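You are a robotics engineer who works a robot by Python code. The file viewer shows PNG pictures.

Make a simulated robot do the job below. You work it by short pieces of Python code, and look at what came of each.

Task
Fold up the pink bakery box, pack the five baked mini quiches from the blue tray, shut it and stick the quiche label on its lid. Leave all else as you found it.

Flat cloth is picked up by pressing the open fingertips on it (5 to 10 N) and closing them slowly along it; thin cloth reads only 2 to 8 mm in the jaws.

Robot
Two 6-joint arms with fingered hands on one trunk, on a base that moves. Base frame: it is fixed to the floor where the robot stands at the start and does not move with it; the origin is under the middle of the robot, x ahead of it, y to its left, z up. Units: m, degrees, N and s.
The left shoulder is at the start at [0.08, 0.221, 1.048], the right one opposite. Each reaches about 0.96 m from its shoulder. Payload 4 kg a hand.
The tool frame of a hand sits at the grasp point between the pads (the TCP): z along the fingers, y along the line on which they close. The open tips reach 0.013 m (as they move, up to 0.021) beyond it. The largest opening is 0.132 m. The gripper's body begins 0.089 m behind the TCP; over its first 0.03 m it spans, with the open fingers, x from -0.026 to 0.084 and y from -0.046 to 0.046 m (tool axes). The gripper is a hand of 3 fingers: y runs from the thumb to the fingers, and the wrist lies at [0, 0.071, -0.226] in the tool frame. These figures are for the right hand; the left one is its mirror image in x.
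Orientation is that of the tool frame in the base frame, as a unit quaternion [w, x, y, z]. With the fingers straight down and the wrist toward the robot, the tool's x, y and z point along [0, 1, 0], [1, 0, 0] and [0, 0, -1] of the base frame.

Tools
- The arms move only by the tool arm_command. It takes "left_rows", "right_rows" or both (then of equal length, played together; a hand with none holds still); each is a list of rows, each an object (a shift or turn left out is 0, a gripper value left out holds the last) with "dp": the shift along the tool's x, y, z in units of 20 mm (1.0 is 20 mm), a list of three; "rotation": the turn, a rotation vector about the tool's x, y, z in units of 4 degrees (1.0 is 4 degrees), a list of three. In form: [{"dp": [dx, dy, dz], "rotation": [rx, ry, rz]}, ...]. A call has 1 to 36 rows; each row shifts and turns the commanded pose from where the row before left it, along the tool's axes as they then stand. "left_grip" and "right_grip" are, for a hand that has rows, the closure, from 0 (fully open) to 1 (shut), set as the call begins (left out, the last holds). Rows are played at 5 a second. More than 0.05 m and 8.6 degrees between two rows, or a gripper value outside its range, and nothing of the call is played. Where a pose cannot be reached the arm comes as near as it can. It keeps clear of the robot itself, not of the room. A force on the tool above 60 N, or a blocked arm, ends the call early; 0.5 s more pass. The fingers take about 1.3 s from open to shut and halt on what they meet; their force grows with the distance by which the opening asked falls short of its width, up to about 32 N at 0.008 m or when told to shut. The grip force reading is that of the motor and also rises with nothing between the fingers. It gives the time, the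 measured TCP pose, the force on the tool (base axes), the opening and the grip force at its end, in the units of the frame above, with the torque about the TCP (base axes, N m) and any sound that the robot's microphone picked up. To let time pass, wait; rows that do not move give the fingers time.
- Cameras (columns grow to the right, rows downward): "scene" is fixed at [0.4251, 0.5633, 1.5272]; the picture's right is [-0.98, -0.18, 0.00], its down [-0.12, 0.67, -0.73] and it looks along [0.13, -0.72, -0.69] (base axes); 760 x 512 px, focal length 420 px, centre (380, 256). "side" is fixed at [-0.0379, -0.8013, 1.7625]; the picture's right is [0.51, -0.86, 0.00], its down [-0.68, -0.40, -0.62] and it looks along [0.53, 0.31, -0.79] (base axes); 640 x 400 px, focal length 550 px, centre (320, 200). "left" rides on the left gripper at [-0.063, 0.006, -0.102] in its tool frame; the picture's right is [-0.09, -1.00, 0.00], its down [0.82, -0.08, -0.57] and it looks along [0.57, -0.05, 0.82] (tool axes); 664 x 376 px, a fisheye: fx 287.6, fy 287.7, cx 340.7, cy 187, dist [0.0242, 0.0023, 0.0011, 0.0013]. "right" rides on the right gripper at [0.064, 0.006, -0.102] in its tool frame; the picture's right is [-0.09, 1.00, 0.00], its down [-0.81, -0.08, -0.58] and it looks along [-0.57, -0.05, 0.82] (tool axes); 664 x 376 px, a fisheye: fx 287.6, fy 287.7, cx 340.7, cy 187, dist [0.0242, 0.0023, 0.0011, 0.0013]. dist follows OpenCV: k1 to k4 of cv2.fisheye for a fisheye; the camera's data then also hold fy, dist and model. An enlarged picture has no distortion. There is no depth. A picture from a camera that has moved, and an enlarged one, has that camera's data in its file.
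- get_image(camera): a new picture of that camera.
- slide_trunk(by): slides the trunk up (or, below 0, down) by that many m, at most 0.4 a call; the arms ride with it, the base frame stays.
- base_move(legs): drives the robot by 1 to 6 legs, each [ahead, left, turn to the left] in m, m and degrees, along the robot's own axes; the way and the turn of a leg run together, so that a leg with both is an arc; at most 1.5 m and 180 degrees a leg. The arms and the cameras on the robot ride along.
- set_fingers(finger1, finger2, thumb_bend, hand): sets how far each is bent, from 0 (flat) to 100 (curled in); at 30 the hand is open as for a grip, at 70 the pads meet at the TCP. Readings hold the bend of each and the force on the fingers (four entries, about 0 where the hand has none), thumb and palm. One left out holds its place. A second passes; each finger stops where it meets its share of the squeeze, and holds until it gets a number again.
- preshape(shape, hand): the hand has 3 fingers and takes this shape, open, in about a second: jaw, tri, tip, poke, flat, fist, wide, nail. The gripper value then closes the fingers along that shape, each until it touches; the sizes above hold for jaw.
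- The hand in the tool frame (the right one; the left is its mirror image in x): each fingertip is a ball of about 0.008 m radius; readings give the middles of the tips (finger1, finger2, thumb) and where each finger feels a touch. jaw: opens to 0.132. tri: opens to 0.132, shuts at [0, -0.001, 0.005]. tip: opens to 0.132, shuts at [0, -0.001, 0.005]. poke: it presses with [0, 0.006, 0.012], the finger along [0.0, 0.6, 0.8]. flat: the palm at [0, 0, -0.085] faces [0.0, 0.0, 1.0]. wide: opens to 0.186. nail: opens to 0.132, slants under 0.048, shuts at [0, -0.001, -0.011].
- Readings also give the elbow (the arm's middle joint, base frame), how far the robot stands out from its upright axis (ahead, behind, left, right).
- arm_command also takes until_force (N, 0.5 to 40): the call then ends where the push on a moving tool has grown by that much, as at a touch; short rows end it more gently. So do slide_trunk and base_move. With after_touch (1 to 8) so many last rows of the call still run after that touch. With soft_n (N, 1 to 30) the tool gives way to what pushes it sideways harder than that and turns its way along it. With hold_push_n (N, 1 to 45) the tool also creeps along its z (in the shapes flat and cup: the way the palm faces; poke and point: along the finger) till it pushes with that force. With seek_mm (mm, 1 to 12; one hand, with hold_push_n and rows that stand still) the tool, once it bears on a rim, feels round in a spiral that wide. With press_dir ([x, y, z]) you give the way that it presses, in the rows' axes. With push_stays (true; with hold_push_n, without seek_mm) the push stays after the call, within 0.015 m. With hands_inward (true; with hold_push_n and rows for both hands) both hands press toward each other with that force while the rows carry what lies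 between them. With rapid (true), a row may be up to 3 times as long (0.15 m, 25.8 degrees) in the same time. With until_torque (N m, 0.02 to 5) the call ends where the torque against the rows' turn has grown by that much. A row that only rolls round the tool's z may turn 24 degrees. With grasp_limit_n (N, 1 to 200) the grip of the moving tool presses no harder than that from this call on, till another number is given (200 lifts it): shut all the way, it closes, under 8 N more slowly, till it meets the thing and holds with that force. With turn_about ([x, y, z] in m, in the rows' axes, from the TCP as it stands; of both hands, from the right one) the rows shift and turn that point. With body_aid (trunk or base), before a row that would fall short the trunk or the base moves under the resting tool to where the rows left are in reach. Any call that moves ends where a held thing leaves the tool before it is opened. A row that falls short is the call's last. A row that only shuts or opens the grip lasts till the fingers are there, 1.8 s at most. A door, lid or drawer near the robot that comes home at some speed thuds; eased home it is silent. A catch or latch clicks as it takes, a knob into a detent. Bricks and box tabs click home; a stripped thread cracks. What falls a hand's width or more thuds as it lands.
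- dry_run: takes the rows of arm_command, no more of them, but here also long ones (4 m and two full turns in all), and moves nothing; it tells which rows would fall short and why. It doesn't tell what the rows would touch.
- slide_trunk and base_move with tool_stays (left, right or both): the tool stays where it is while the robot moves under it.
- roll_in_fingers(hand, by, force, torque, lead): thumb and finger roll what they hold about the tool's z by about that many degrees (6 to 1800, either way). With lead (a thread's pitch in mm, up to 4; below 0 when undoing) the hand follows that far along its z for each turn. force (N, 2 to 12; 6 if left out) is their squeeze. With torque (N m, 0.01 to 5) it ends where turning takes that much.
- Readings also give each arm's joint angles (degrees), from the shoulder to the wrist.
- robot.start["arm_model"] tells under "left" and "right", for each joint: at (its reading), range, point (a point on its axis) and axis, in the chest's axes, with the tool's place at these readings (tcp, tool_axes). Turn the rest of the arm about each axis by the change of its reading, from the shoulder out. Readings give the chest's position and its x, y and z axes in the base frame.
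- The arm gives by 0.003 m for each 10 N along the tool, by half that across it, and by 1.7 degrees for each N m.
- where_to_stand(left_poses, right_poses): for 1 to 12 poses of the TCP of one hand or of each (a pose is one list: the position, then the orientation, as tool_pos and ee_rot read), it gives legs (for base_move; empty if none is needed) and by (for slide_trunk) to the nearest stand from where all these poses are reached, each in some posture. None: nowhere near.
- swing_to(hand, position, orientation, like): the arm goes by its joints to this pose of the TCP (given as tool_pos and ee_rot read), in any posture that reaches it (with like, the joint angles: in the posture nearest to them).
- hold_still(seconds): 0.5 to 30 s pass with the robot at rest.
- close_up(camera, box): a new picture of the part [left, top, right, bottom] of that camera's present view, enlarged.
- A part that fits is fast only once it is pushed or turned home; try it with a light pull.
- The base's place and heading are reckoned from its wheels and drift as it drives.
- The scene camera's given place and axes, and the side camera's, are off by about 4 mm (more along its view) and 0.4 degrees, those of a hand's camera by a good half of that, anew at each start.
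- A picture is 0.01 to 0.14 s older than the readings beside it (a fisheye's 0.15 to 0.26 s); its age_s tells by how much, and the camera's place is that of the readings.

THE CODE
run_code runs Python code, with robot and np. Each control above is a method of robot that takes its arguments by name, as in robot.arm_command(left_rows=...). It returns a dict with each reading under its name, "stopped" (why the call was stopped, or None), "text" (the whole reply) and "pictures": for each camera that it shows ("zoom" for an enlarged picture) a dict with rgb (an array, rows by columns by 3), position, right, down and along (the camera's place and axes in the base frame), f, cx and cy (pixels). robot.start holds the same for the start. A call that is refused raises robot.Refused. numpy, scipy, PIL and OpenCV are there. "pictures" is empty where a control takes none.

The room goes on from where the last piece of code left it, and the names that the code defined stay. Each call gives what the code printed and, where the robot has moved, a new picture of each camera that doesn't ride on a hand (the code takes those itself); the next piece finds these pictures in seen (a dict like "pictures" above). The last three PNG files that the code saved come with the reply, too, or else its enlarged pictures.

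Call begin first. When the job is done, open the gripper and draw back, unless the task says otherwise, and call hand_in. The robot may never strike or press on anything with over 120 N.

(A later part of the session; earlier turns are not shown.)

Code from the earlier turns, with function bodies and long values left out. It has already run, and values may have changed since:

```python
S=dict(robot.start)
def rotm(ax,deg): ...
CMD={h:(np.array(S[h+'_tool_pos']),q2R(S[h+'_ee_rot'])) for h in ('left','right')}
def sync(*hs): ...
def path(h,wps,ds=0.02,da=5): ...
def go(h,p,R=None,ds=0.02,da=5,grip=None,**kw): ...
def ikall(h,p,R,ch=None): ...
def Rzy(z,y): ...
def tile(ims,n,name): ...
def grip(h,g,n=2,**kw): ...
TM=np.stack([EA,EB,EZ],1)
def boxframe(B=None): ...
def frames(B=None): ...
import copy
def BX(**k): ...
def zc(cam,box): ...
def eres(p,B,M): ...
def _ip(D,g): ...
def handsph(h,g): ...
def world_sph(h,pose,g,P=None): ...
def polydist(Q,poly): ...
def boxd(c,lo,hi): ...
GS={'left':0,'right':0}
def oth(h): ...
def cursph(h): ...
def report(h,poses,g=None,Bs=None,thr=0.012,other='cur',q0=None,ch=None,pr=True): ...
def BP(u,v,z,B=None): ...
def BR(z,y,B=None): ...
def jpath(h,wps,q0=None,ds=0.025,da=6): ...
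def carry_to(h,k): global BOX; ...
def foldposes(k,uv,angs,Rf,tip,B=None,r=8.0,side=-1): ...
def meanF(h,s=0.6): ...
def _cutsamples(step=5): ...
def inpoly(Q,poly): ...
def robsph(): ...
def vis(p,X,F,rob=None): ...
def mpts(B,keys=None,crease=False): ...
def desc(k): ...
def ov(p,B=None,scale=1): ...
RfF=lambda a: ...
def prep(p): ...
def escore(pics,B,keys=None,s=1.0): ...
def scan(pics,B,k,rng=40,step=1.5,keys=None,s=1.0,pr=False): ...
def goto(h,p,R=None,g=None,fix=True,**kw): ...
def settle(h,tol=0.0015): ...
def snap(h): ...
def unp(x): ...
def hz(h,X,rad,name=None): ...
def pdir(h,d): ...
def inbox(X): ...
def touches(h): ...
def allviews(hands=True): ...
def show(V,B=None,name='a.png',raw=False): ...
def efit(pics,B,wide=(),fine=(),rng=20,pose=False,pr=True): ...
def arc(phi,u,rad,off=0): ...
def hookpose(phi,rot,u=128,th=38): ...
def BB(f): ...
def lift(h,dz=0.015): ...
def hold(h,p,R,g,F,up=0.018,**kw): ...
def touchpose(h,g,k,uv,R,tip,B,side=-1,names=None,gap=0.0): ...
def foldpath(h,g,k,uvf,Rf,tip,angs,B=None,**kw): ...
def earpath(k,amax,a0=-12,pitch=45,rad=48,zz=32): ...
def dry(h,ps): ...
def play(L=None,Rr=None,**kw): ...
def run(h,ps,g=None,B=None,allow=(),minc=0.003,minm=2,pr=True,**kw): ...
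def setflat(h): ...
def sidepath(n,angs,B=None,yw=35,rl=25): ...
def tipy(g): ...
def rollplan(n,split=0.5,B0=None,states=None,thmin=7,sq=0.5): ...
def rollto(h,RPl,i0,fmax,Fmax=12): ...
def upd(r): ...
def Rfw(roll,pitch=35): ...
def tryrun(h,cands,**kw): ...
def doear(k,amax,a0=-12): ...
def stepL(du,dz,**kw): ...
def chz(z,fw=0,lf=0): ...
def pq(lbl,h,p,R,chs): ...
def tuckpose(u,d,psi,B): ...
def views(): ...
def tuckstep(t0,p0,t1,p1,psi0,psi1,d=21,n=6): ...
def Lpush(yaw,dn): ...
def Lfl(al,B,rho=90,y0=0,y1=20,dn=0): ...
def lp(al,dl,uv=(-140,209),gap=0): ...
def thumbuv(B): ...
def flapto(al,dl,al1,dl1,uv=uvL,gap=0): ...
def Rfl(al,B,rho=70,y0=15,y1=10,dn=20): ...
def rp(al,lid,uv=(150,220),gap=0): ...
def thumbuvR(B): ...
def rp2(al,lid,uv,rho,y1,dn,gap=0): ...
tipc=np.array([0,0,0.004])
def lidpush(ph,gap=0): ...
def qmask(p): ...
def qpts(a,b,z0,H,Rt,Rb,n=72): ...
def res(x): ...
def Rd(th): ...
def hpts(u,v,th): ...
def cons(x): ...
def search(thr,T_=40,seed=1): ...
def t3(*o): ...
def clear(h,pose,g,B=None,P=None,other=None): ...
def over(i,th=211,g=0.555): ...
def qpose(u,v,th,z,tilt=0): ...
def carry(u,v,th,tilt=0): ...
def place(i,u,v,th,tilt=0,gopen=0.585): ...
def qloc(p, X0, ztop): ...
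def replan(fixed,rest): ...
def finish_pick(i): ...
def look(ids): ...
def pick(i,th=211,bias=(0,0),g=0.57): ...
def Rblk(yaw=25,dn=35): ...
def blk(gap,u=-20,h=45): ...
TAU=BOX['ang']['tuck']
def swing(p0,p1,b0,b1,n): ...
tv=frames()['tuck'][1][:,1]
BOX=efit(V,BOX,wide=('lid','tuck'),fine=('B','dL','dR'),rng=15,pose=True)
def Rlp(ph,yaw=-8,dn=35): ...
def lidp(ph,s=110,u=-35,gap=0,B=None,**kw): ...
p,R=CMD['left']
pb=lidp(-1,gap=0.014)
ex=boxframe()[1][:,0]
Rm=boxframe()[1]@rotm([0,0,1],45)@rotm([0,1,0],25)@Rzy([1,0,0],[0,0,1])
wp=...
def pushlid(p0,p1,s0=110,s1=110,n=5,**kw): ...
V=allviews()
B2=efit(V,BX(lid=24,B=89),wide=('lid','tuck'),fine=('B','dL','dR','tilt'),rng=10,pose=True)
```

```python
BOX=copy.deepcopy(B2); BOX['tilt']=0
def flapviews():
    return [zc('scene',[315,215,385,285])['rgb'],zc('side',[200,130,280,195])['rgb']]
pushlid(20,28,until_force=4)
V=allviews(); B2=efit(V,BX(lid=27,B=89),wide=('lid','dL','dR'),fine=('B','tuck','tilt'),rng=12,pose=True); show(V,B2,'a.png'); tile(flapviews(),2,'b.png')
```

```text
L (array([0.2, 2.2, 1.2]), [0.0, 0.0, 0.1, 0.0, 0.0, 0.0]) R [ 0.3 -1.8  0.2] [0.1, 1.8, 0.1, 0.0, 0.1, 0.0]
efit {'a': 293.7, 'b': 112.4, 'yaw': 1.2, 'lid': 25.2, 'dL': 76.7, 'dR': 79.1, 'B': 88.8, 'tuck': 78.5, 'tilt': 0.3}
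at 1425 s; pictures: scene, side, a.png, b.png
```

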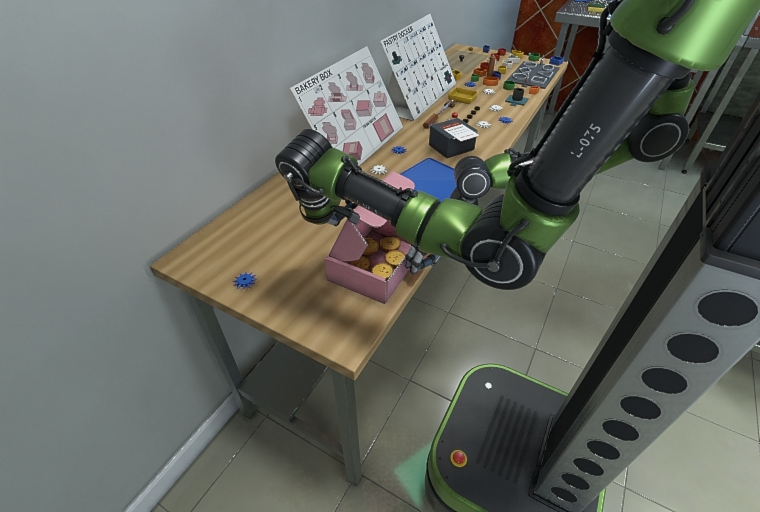

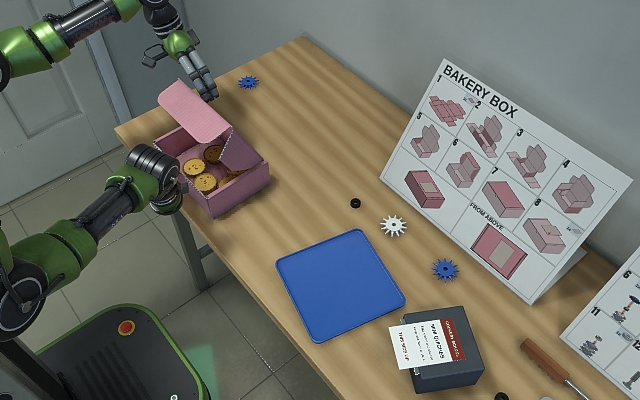

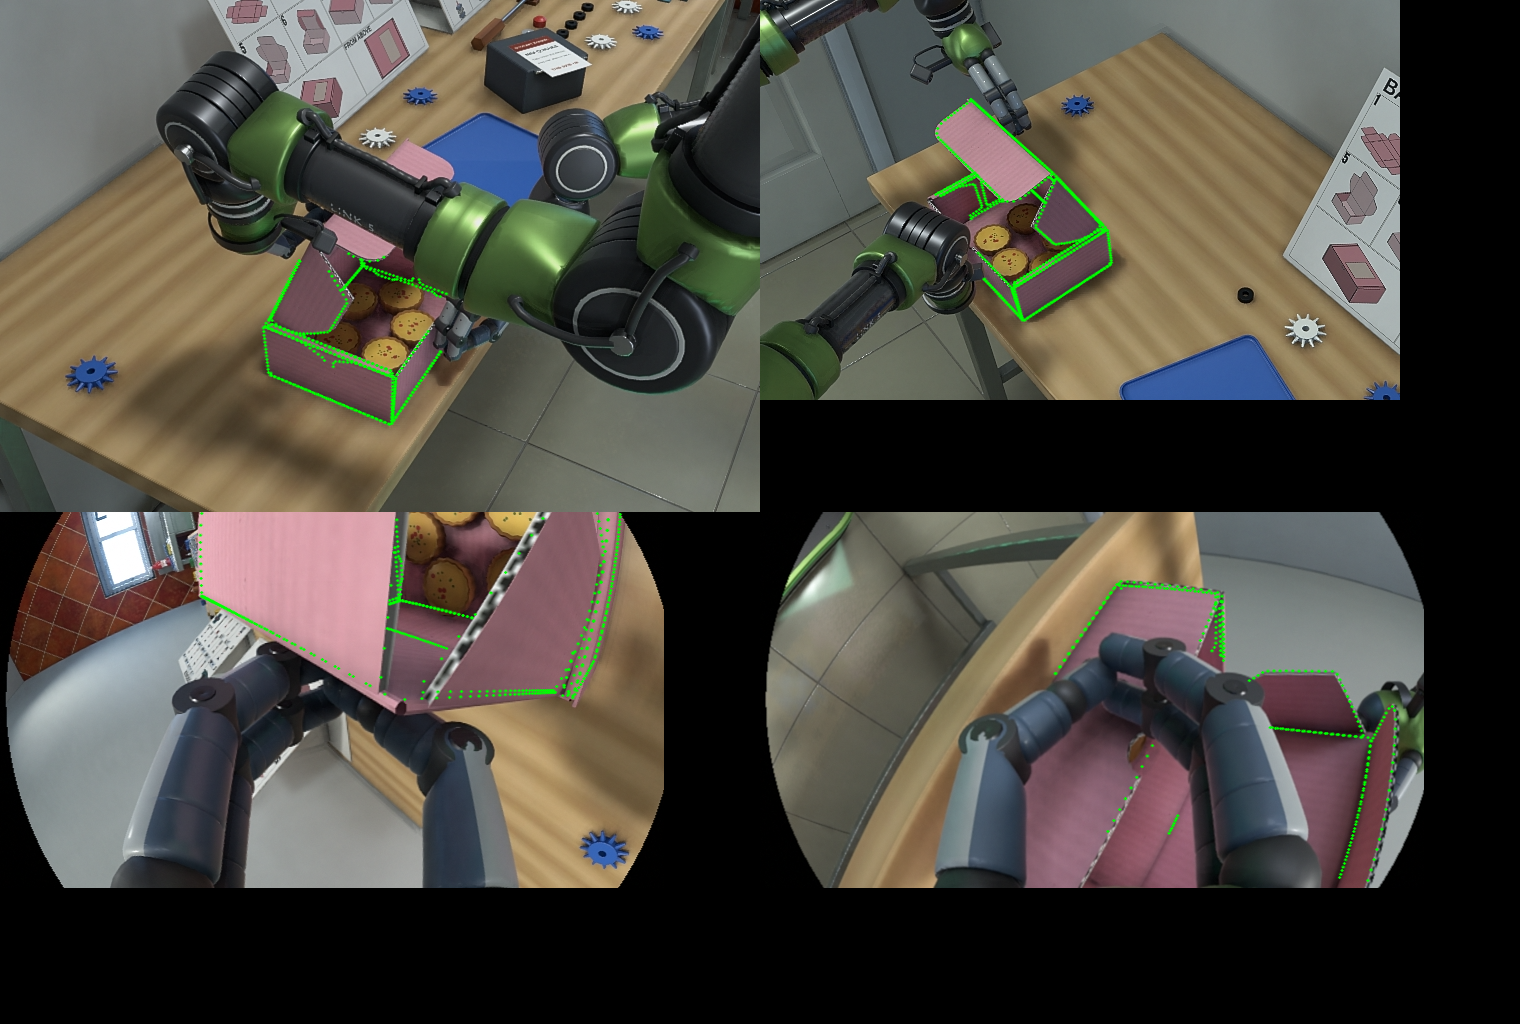

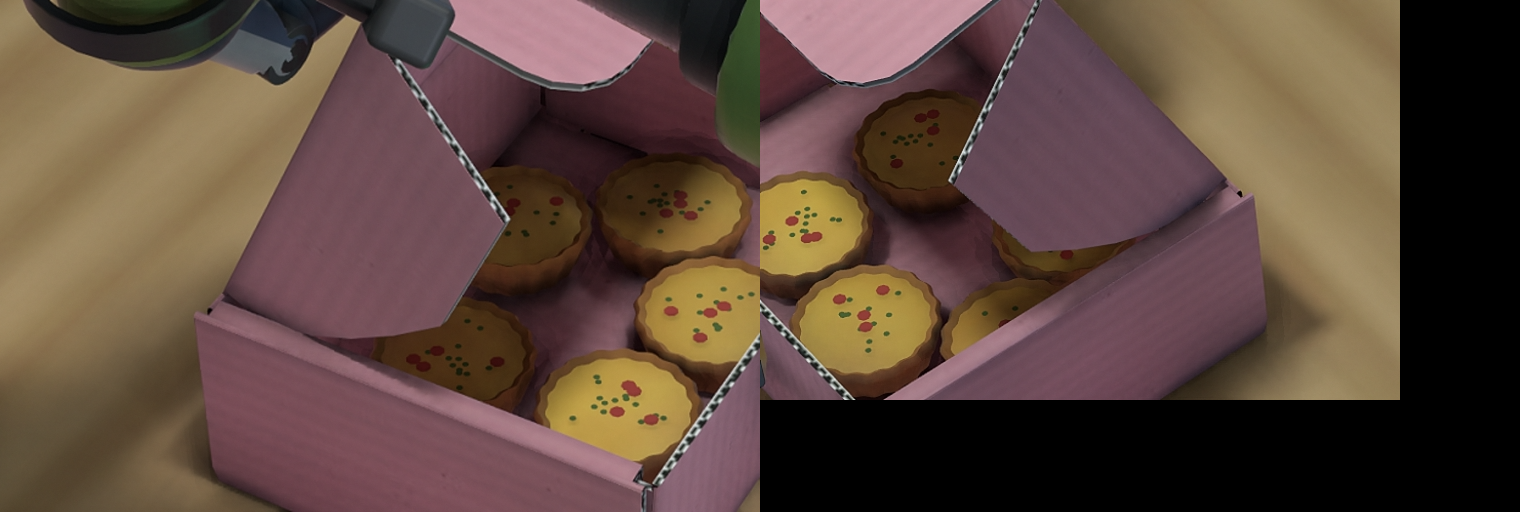

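```python
pushlid(28,31.5,n=2)
V=allviews(); B2=efit(V,B2,wide=('lid','dL','dR'),fine=('B','tuck','tilt'),rng=10,pose=True); tile(flapviews()+[V[2]['rgb'],V[3]['rgb']],2,'b.png')
```

```text
L (array([0.3, 3.7, 2.6]), [7.4, 0.1, 0.0, 0.1, 0.0, 0.0]) R [-0.5 -1.9 -0.2] [0.1, 2.3, 0.1, 0.0, 0.0, 0.0]
efit {'a': 294.5, 'b': 111.2, 'yaw': 1.6, 'lid': 28.1, 'dL': 77.8, 'dR': 80.2, 'B': 88.5, 'tuck': 78.4, 'tilt': 0.8}
at 1427 s; pictures: scene, side, b.png
```

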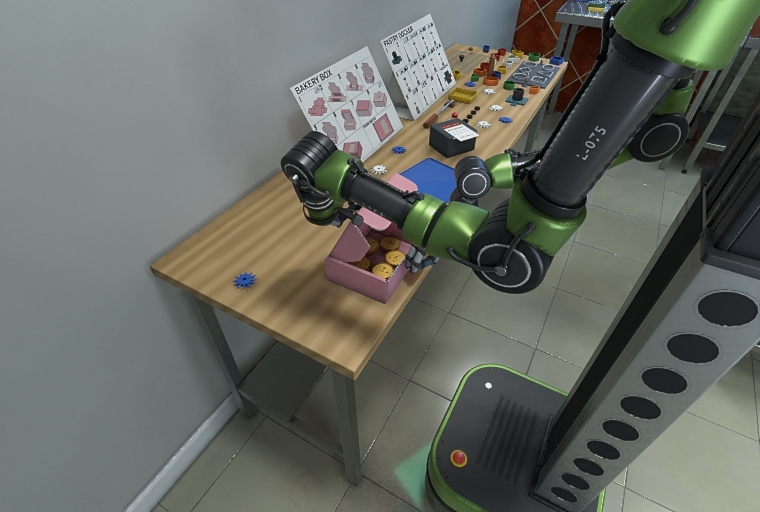

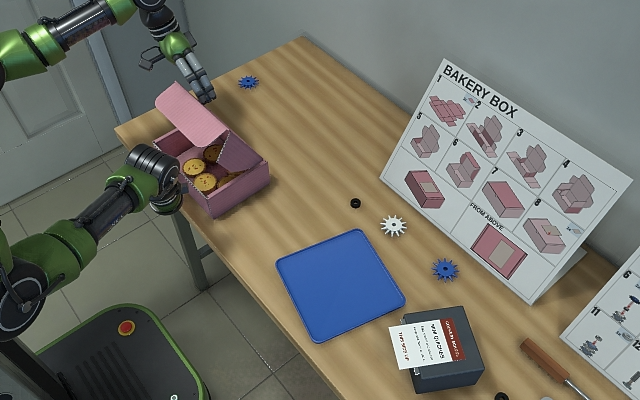

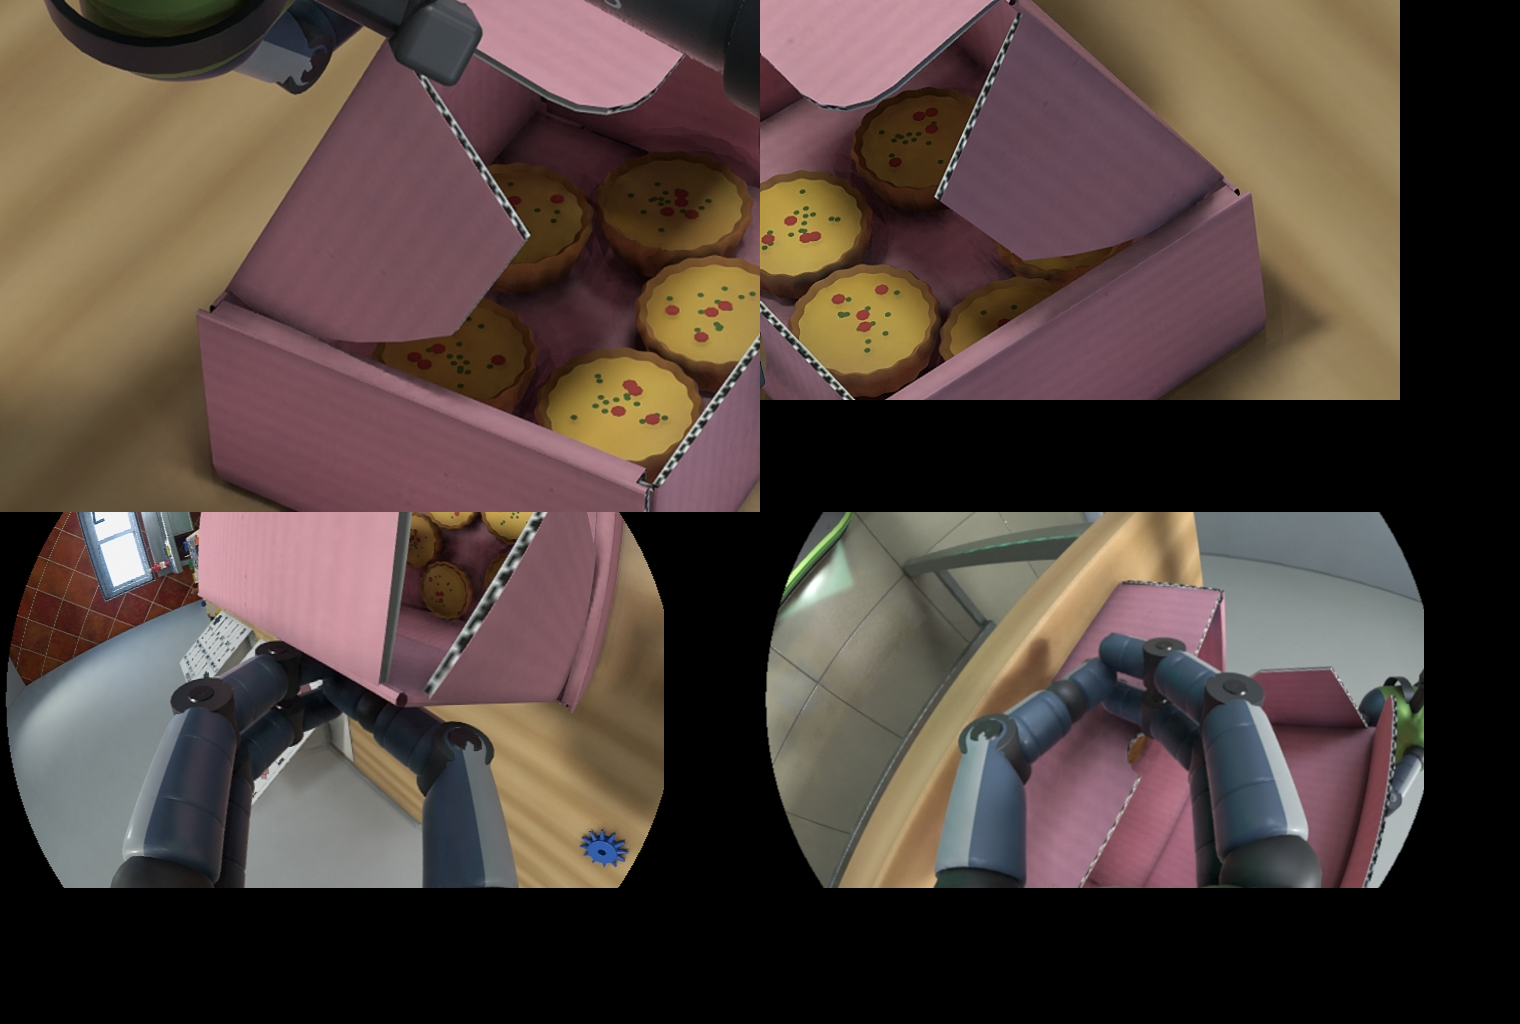

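```python
ps=path('left',[lidp(ph) for ph in(26,20,14,8,3)],ds=0.008); run('left',ps,1.0,BX(lid=-5),allow=('lid','tuck','dL','dR'),pr=False)
V=allviews(); BOX=efit(V,BX(lid=14,B=88,tilt=0),wide=('lid','dL','dR'),fine=('B','tuck'),rng=14,pose=True)
def Rside(h,yaw=8,dn=22):
    s=1 if h=='left' else -1
    return boxframe()[1]@rotm([0,0,1],s*yaw)@rotm([0,1,0],s*dn)@Rzy([s,0,0],[0,0,1])
def fp(h,al,gap=0,d=46,s=88):
    k='dL' if h=='left' else 'dR'; sg=-1 if h=='left' else 1
    return touchpose(h,1.0,k,(sg*(96+d),149.7+s),Rside(h),tipc,BX(**{k:al}),gap=gap)
p,R=CMD['left']
run('left',path('left',[(p-ex*0.13,R),fp('left',80,0.06),fp('left',80,0.015)]),1.0); settle('left',0.001)
p,R=CMD['right']; ey=boxframe()[1][:,1]
run('right',path('right',[(p-ey*0.03,R),(BP(170,-110,130),R),fp('right',80,0.06),fp('right',80,0.015)]),1.0,allow=('F',)); settle('right',0.001)
V=allviews(); BOX=efit(V,BOX,wide=('lid','dL','dR'),fine=('B','tuck'),rng=8,pose=True); show(V,BOX,'a.png')
```

```text
efit {'a': 292.0, 'b': 111.6, 'yaw': 1.2, 'lid': 11.6, 'dL': 80.4, 'dR': 82.3, 'B': 88.2, 'tuck': 78.3}
left worst margin 17.3 end q [ 17.   4.  85.  28. -93. -97.] min elbow z 1.152 min wrist z 1.108 min|q5| 93
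   n=15 maxdq=3 near: {}
right worst margin 22.3 end q [ 11.   5.  83.  28. -91. -94.] min elbow z 1.147 min wrist z 1.036 min|q5| 64
   n=24 maxdq=5 near: {'F': '11 f2_1 @0'}
efit {'a': 294.2, 'b': 112.8, 'yaw': 1.5, 'lid': 11.3, 'dL': 80.5, 'dR': 86.5, 'B': 88.1, 'tuck': 79.6}
at 1440 s; pictures: scene, side, a.png
```

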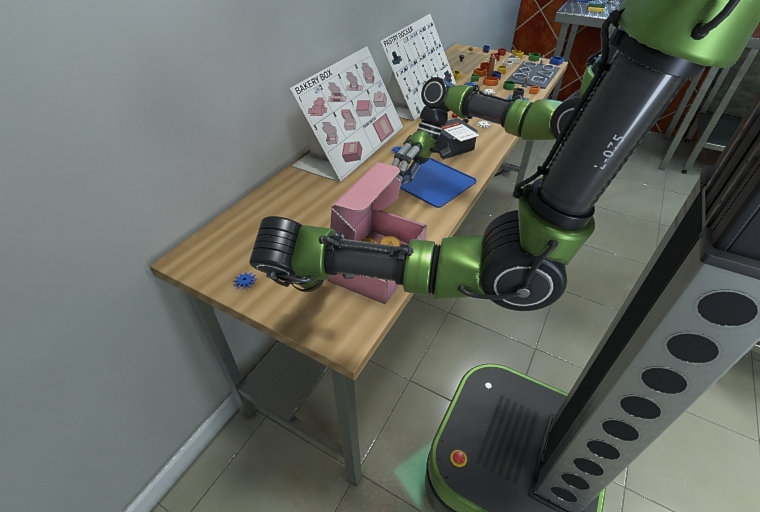

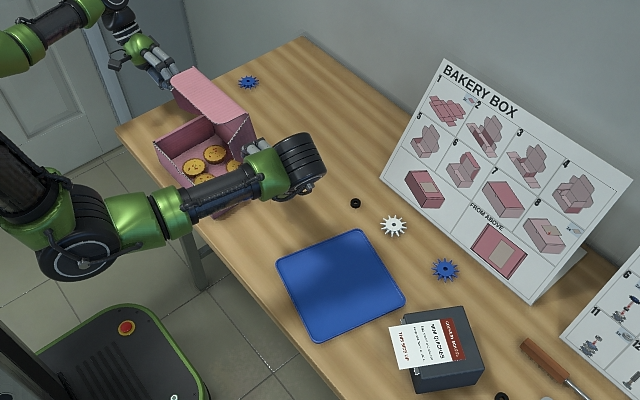

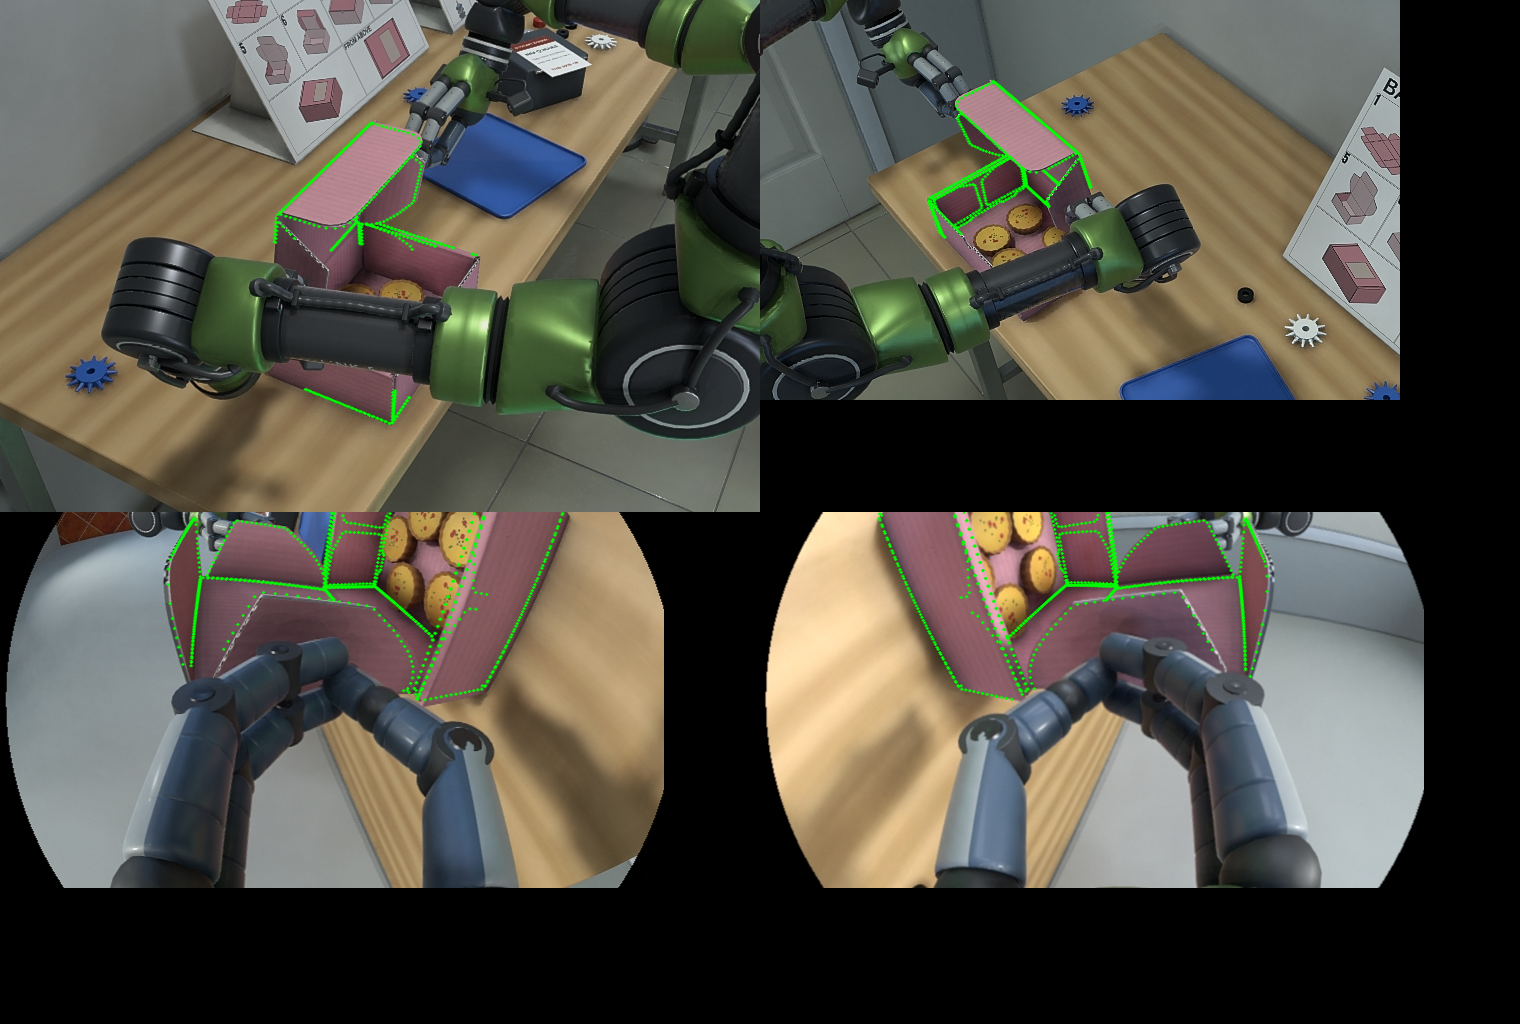

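```python
als=np.linspace(78,108,9)
Lp=path('left',[fp('left',78,0.006,d=42)],ds=0.03)[-1:]+[fp('left',a,d=42) for a in als]; Rp_=path('right',[fp('right',80,0.006,d=42)],ds=0.03)[-1:]+[fp('right',a,d=42) for a in np.linspace(80,108,9)]
report('left',Lp,1.0,BX(dL=108)); report('right',Rp_,1.0,BX(dR=108))
play(L=Lp,Rr=Rp_); print(meanF('left'),meanF('right'))
V=allviews(); B2=efit(V,BX(dL=108,dR=108),wide=('lid','dL','dR'),fine=('B',),rng=10,pose=True); show(V,B2,'a.png')
```

```text
left worst margin 23.1 end q [ 12.   3.  87.  28. -90. -92.] min elbow z 1.150 min wrist z 1.107 min|q5| 90
   n=10 maxdq=1 near: {'dL': '0 f2_1 @9'}
right worst margin 24.8 end q [  6.   4.  85.  28. -89. -90.] min elbow z 1.152 min wrist z 1.107 min|q5| 89
   n=10 maxdq=1 near: {'dR': '0 f2_1 @9'}
(array([-3.2, -0.4,  1.3]), [0.1, 0.1, 0.1, 0.0, 0.1, 0.1]) (array([ 2.9, -0.9,  0.5]), [0.0, 4.9, 0.0, 0.1, 0.0, 0.0])
efit {'a': 295.8, 'b': 111.3, 'yaw': 1.1, 'lid': 12.5, 'dL': 102.7, 'dR': 108.1, 'B': 88.2}
at 1444 s; pictures: scene, side, a.png
```

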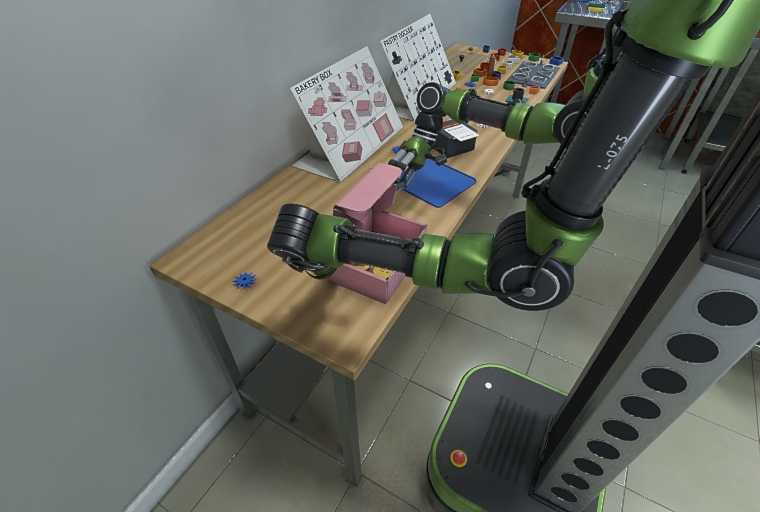

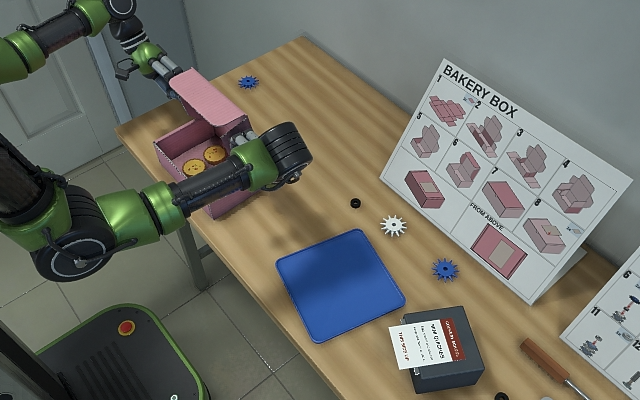

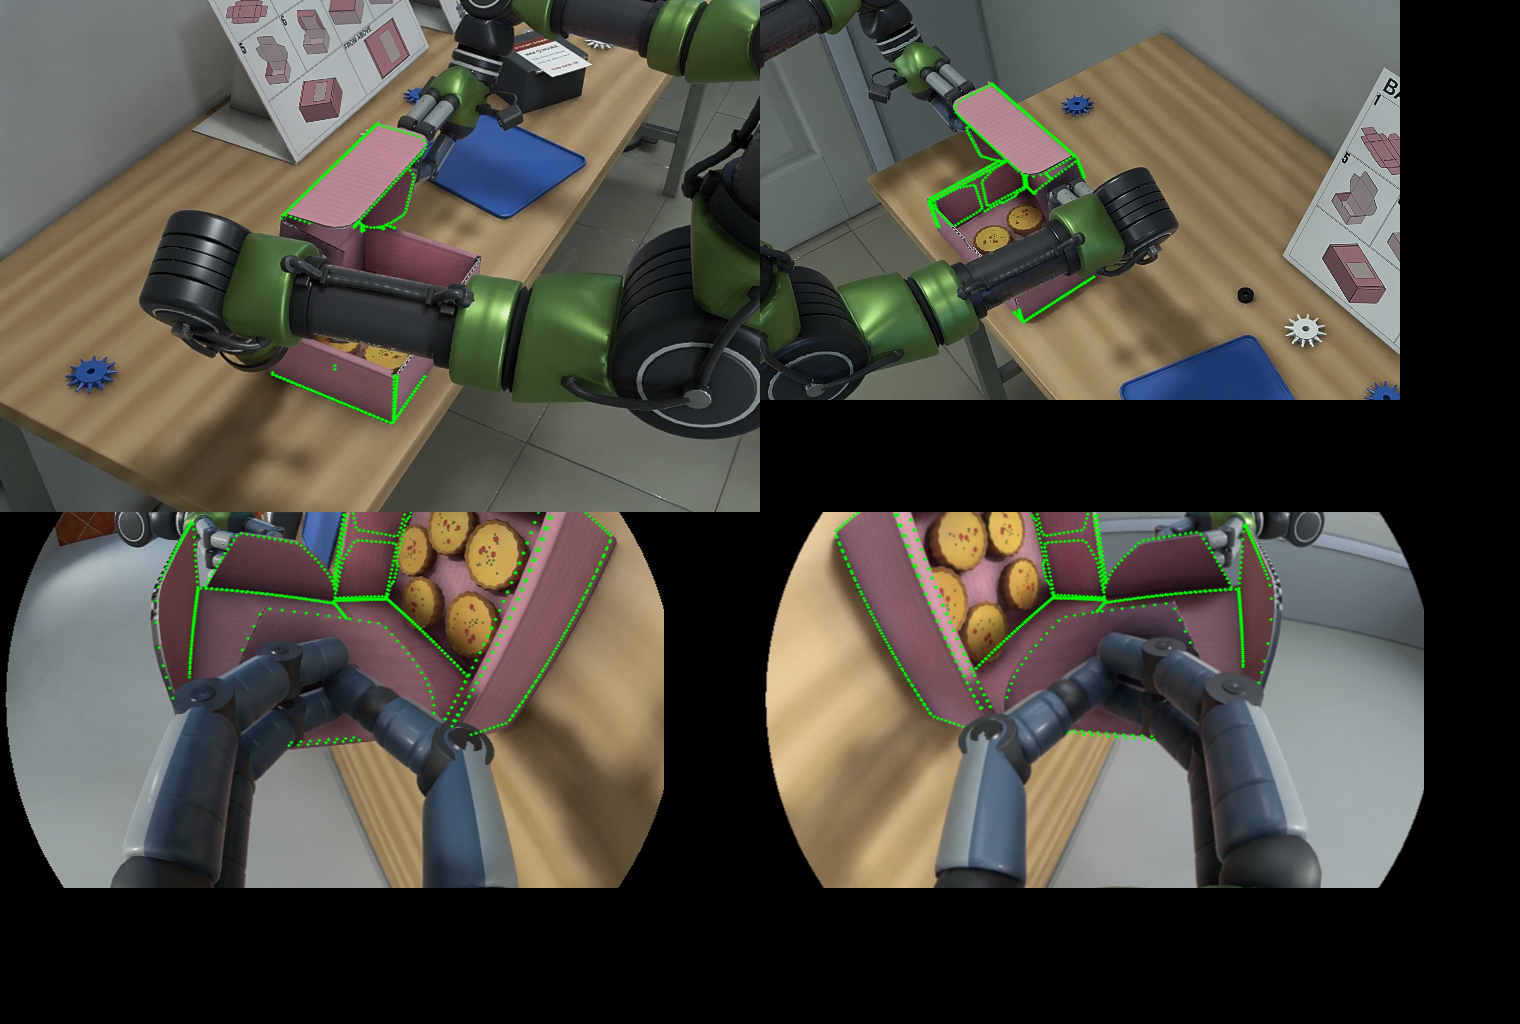

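```python
go('left',CMD['left'][0]+ex*0.002,ds=0.001)
upd(robot.hold_still(seconds=20))
pL,RL=CMD['left']; pR_,RR=CMD['right']
play(L=path('left',[(pL-ex*0.045,RL)],ds=0.007),Rr=path('right',[(pR_+ex*0.045,RR)],ds=0.007))
V=allviews(); B2=efit(V,BX(dL=88,dR=90,a=B2['a'],b=B2['b'],yaw=B2['yaw']),wide=('lid','dL','dR'),fine=('B','tuck'),rng=10,pose=True); show(V,B2,'a.png')
```

```text
efit {'a': 295.6, 'b': 111.3, 'yaw': 1.6, 'lid': 11.0, 'dL': 87.8, 'dR': 88.3, 'B': 88.1, 'tuck': 79.4}
at 1467 s; pictures: scene, side, a.png
```

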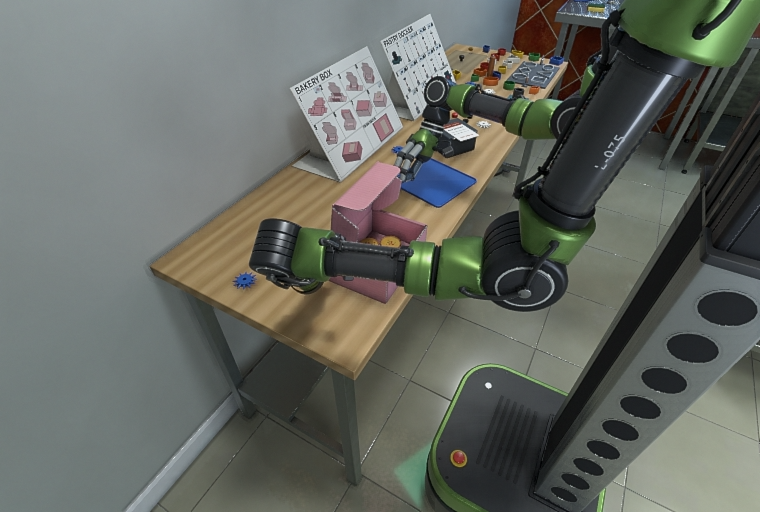

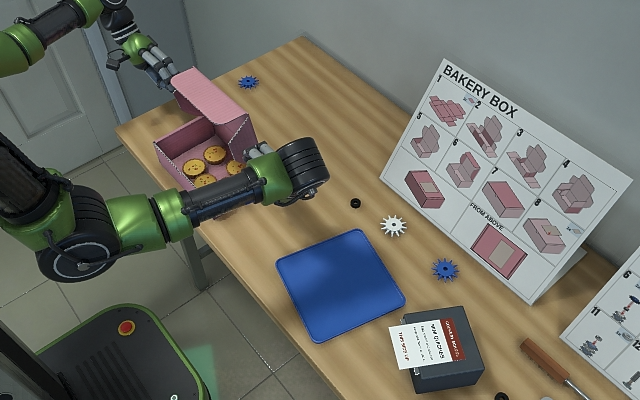

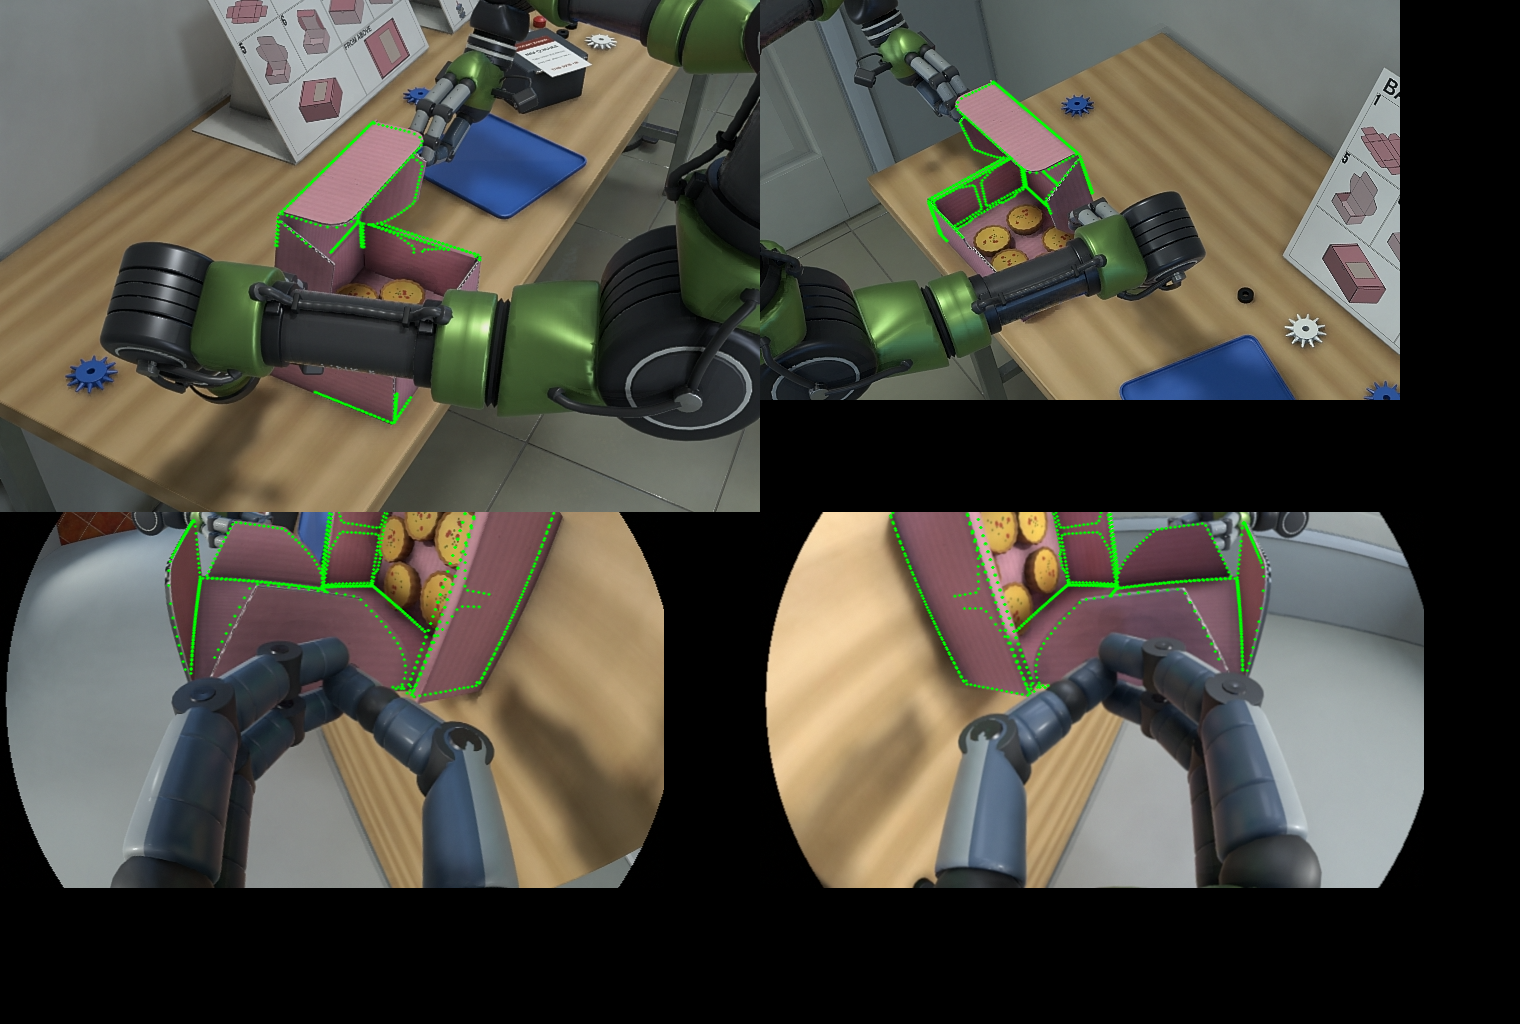

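```python
BOX=B2; TAU=BOX['ang']['tuck']; PH=BOX['ang']['lid']
pt=tuckpose(-10,26,3,BOX); tv=frames()['tuck'][1][:,1]
wp=[(BP(-170,-20,200),boxframe()[1]@rotm([0,0,1],50)@rotm([0,1,0],15)@Rzy([1,0,0],[0,0,1])),(pt[0]+tv*0.065-ex*0.05,pt[1]),(pt[0]+tv*0.06,pt[1]),pt]
run('left',path('left',wp,da=6),0.72); settle('left',0.001)
grip('left',1.0,n=6,grasp_limit_n=24); GS['left']=1.0; print(meanF('left'),S['left_width'])
ps=[tuckpose(-10,26,3-9*s,BX(tuck=TAU-24*s)) for s in np.linspace(0,1,9)[1:]]
run('left',ps,1.0,allow=('tuck','lid'),pr=False); print(meanF('left'))
V=allviews(); B2=efit(V,BX(tuck=55),wide=('tuck','lid'),fine=('B',),rng=12,pose=True); show(V,B2,'a.png')
```

```text
left worst margin 23.4 end q [-45. -15. 100. -44. -54.  63.] min elbow z 1.146 min wrist z 1.088 min|q5| 38
   n=22 maxdq=26 near: {}
Traceback (most recent call last):
  File "code157", line 4, in <module>
    run('left',path('left',wp,da=6),0.72); settle('left',0.001)
    ~~~^^^^^^^^^^^^^^^^^^^^^^^^^^^^^^^^^^
  File "code62", line 26, in run
    if d: raise RuntimeError('not played: %s'%d)
          ^^^^^^^^^^^^^^^^^^^^^^^^^^^^^^^^^^^^^^
RuntimeError: not played: ["left hand would fall short: row 9, 10, 11, 12, 13, 14, 15, 16, 17, 18, 19 (row 9: the arm would meet the robot's body; short by 0.011 m and 4.0 degrees; another posture of the arm reaches the last pose; with body_aid the robot looks for a place from which the rows are in reach)"]
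at 1467 s; pictures: scene, side
```

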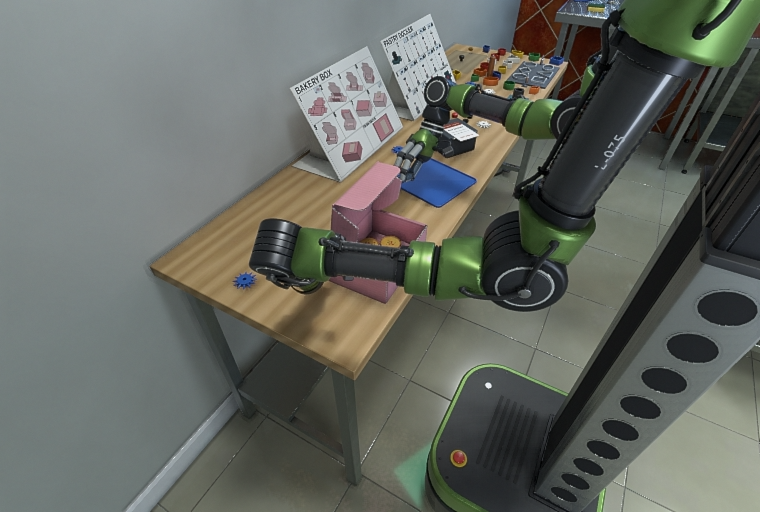

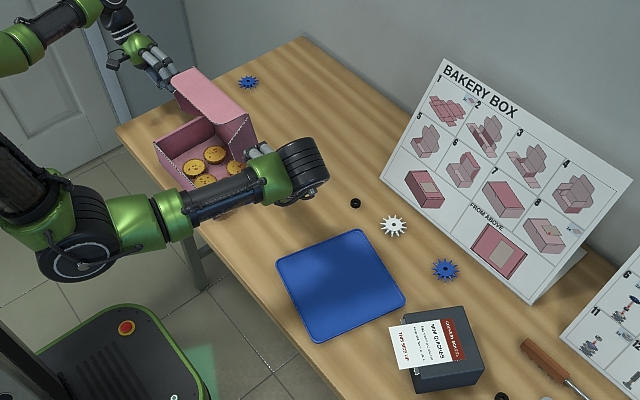

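```python
upd(robot.base_move(legs=[[-0.06,0,0]],tool_stays='both')); sync(); print(S['robot x, y, heading'],S['chest position'])
Ry=lambda yaw,dn:boxframe()[1]@rotm([0,0,1],yaw)@rotm([0,1,0],dn)@Rzy([1,0,0],[0,0,1])
cands=[path('left',[(BP(-165,v0,205),Ry(y0,15)),(BP(-70,-20,225),Ry(y1,8)),(pt[0]+tv*0.06,pt[1]),pt],da=5) for v0,y0,y1 in((0,35,70),(10,25,55))]
tryrun('left',cands,g=0.72); settle('left',0.001)
V=allviews(); B3=efit(V,BOX,wide=('tuck','lid'),fine=('B','dL','dR'),rng=8,pose=True); show(V,B3,'a.png')
```

```text
[0.0341, -0.0128, -19.2] [0.0413, -0.0141, 1.5232]
left worst margin 25.4 end q [-38.  -8.  94. -40. -50.  56.] min elbow z 1.146 min wrist z 1.088 min|q5| 46
   n=22 maxdq=15 near: {'dL': '5 th_tip @10'}
efit {'a': 294.3, 'b': 111.1, 'yaw': 1.6, 'tuck': 79.9, 'lid': 11.2, 'B': 88.0, 'dL': 91.7, 'dR': 90.2}
at 1476 s; pictures: scene, side, a.png
```

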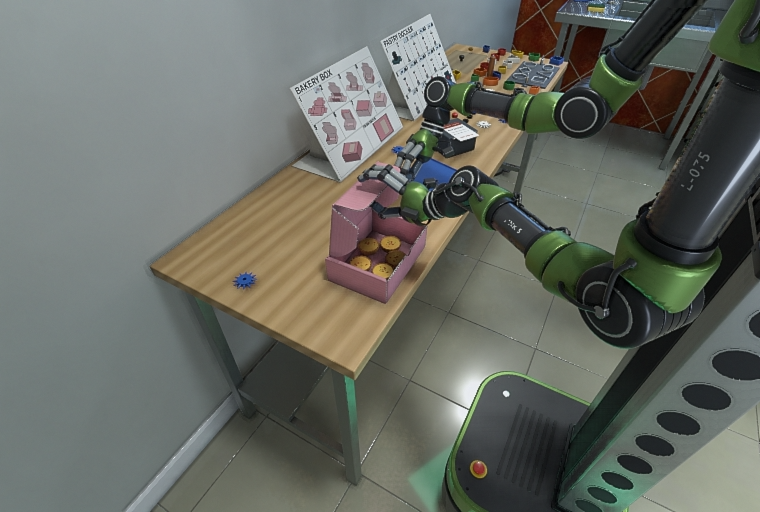

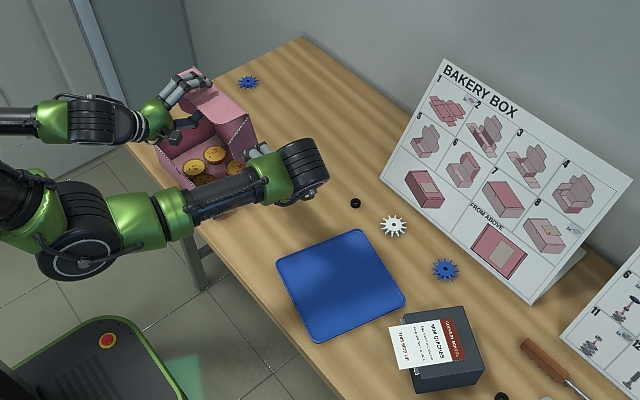

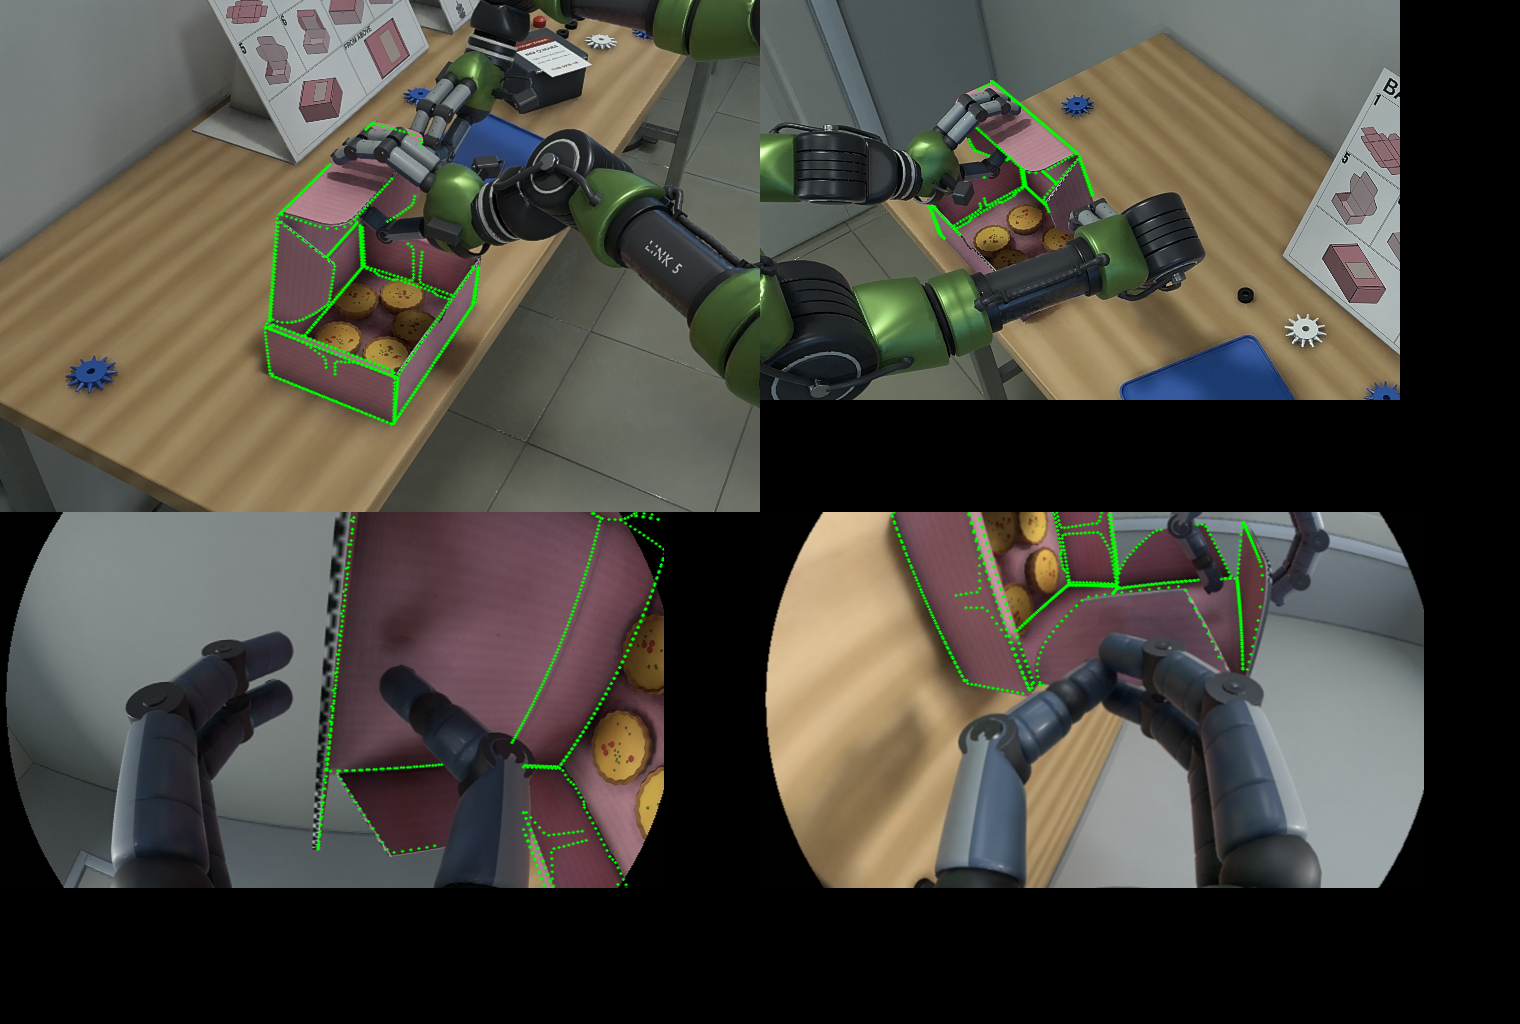

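```python
lv=frames()['lid'][1][:,1]
def tp2(tau,psi):
    p,R=tuckpose(-10,26,psi,BX(tuck=tau)); return p+lv*0.002,R
go('left',*tp2(TAU,3),ds=0.002)
grip('left',1.0,n=6,grasp_limit_n=24); GS['left']=1.0; print(meanF('left'),S['left_width'])
run('left',[tp2(TAU-24*s,3-9*s) for s in np.linspace(0,1,9)[1:]],1.0,allow=('tuck','lid'),pr=False); print(meanF('left'))
V=allviews(); B2=efit(V,BX(tuck=55),wide=('tuck','lid'),fine=('B',),rng=12,pose=True)
upd(robot.hold_still(seconds=4))
run('left',[tp2(TAU-24+13*s,-6+6*s) for s in np.linspace(0,1,5)[1:]],1.0,allow=('tuck','lid'),pr=False)
grip('left',0.72,n=5); GS['left']=0.72
V=allviews(); B2=efit(V,BX(tuck=68),wide=('tuck','lid'),fine=('B','dL','dR'),rng=12,pose=True); show(V,B2,'a.png')
```

```text
(array([-0.3, -0.6,  0.8]), [11.3, 11.2, 0.0, 0.1, 23.5, 0.0]) 0.0
(array([ 0.9,  1. , -0.2]), [11.9, 11.4, 0.0, 0.1, 23.5, 0.0])
efit {'a': 295.3, 'b': 104.6, 'yaw': 1.5, 'tuck': 47.6, 'lid': 10.7, 'B': 88.1}
efit {'a': 295.6, 'b': 104.9, 'yaw': 1.2, 'tuck': 66.1, 'lid': 9.7, 'B': 88.3, 'dL': 89.8, 'dR': 92.5}
at 1491 s; pictures: scene, side, a.png
```

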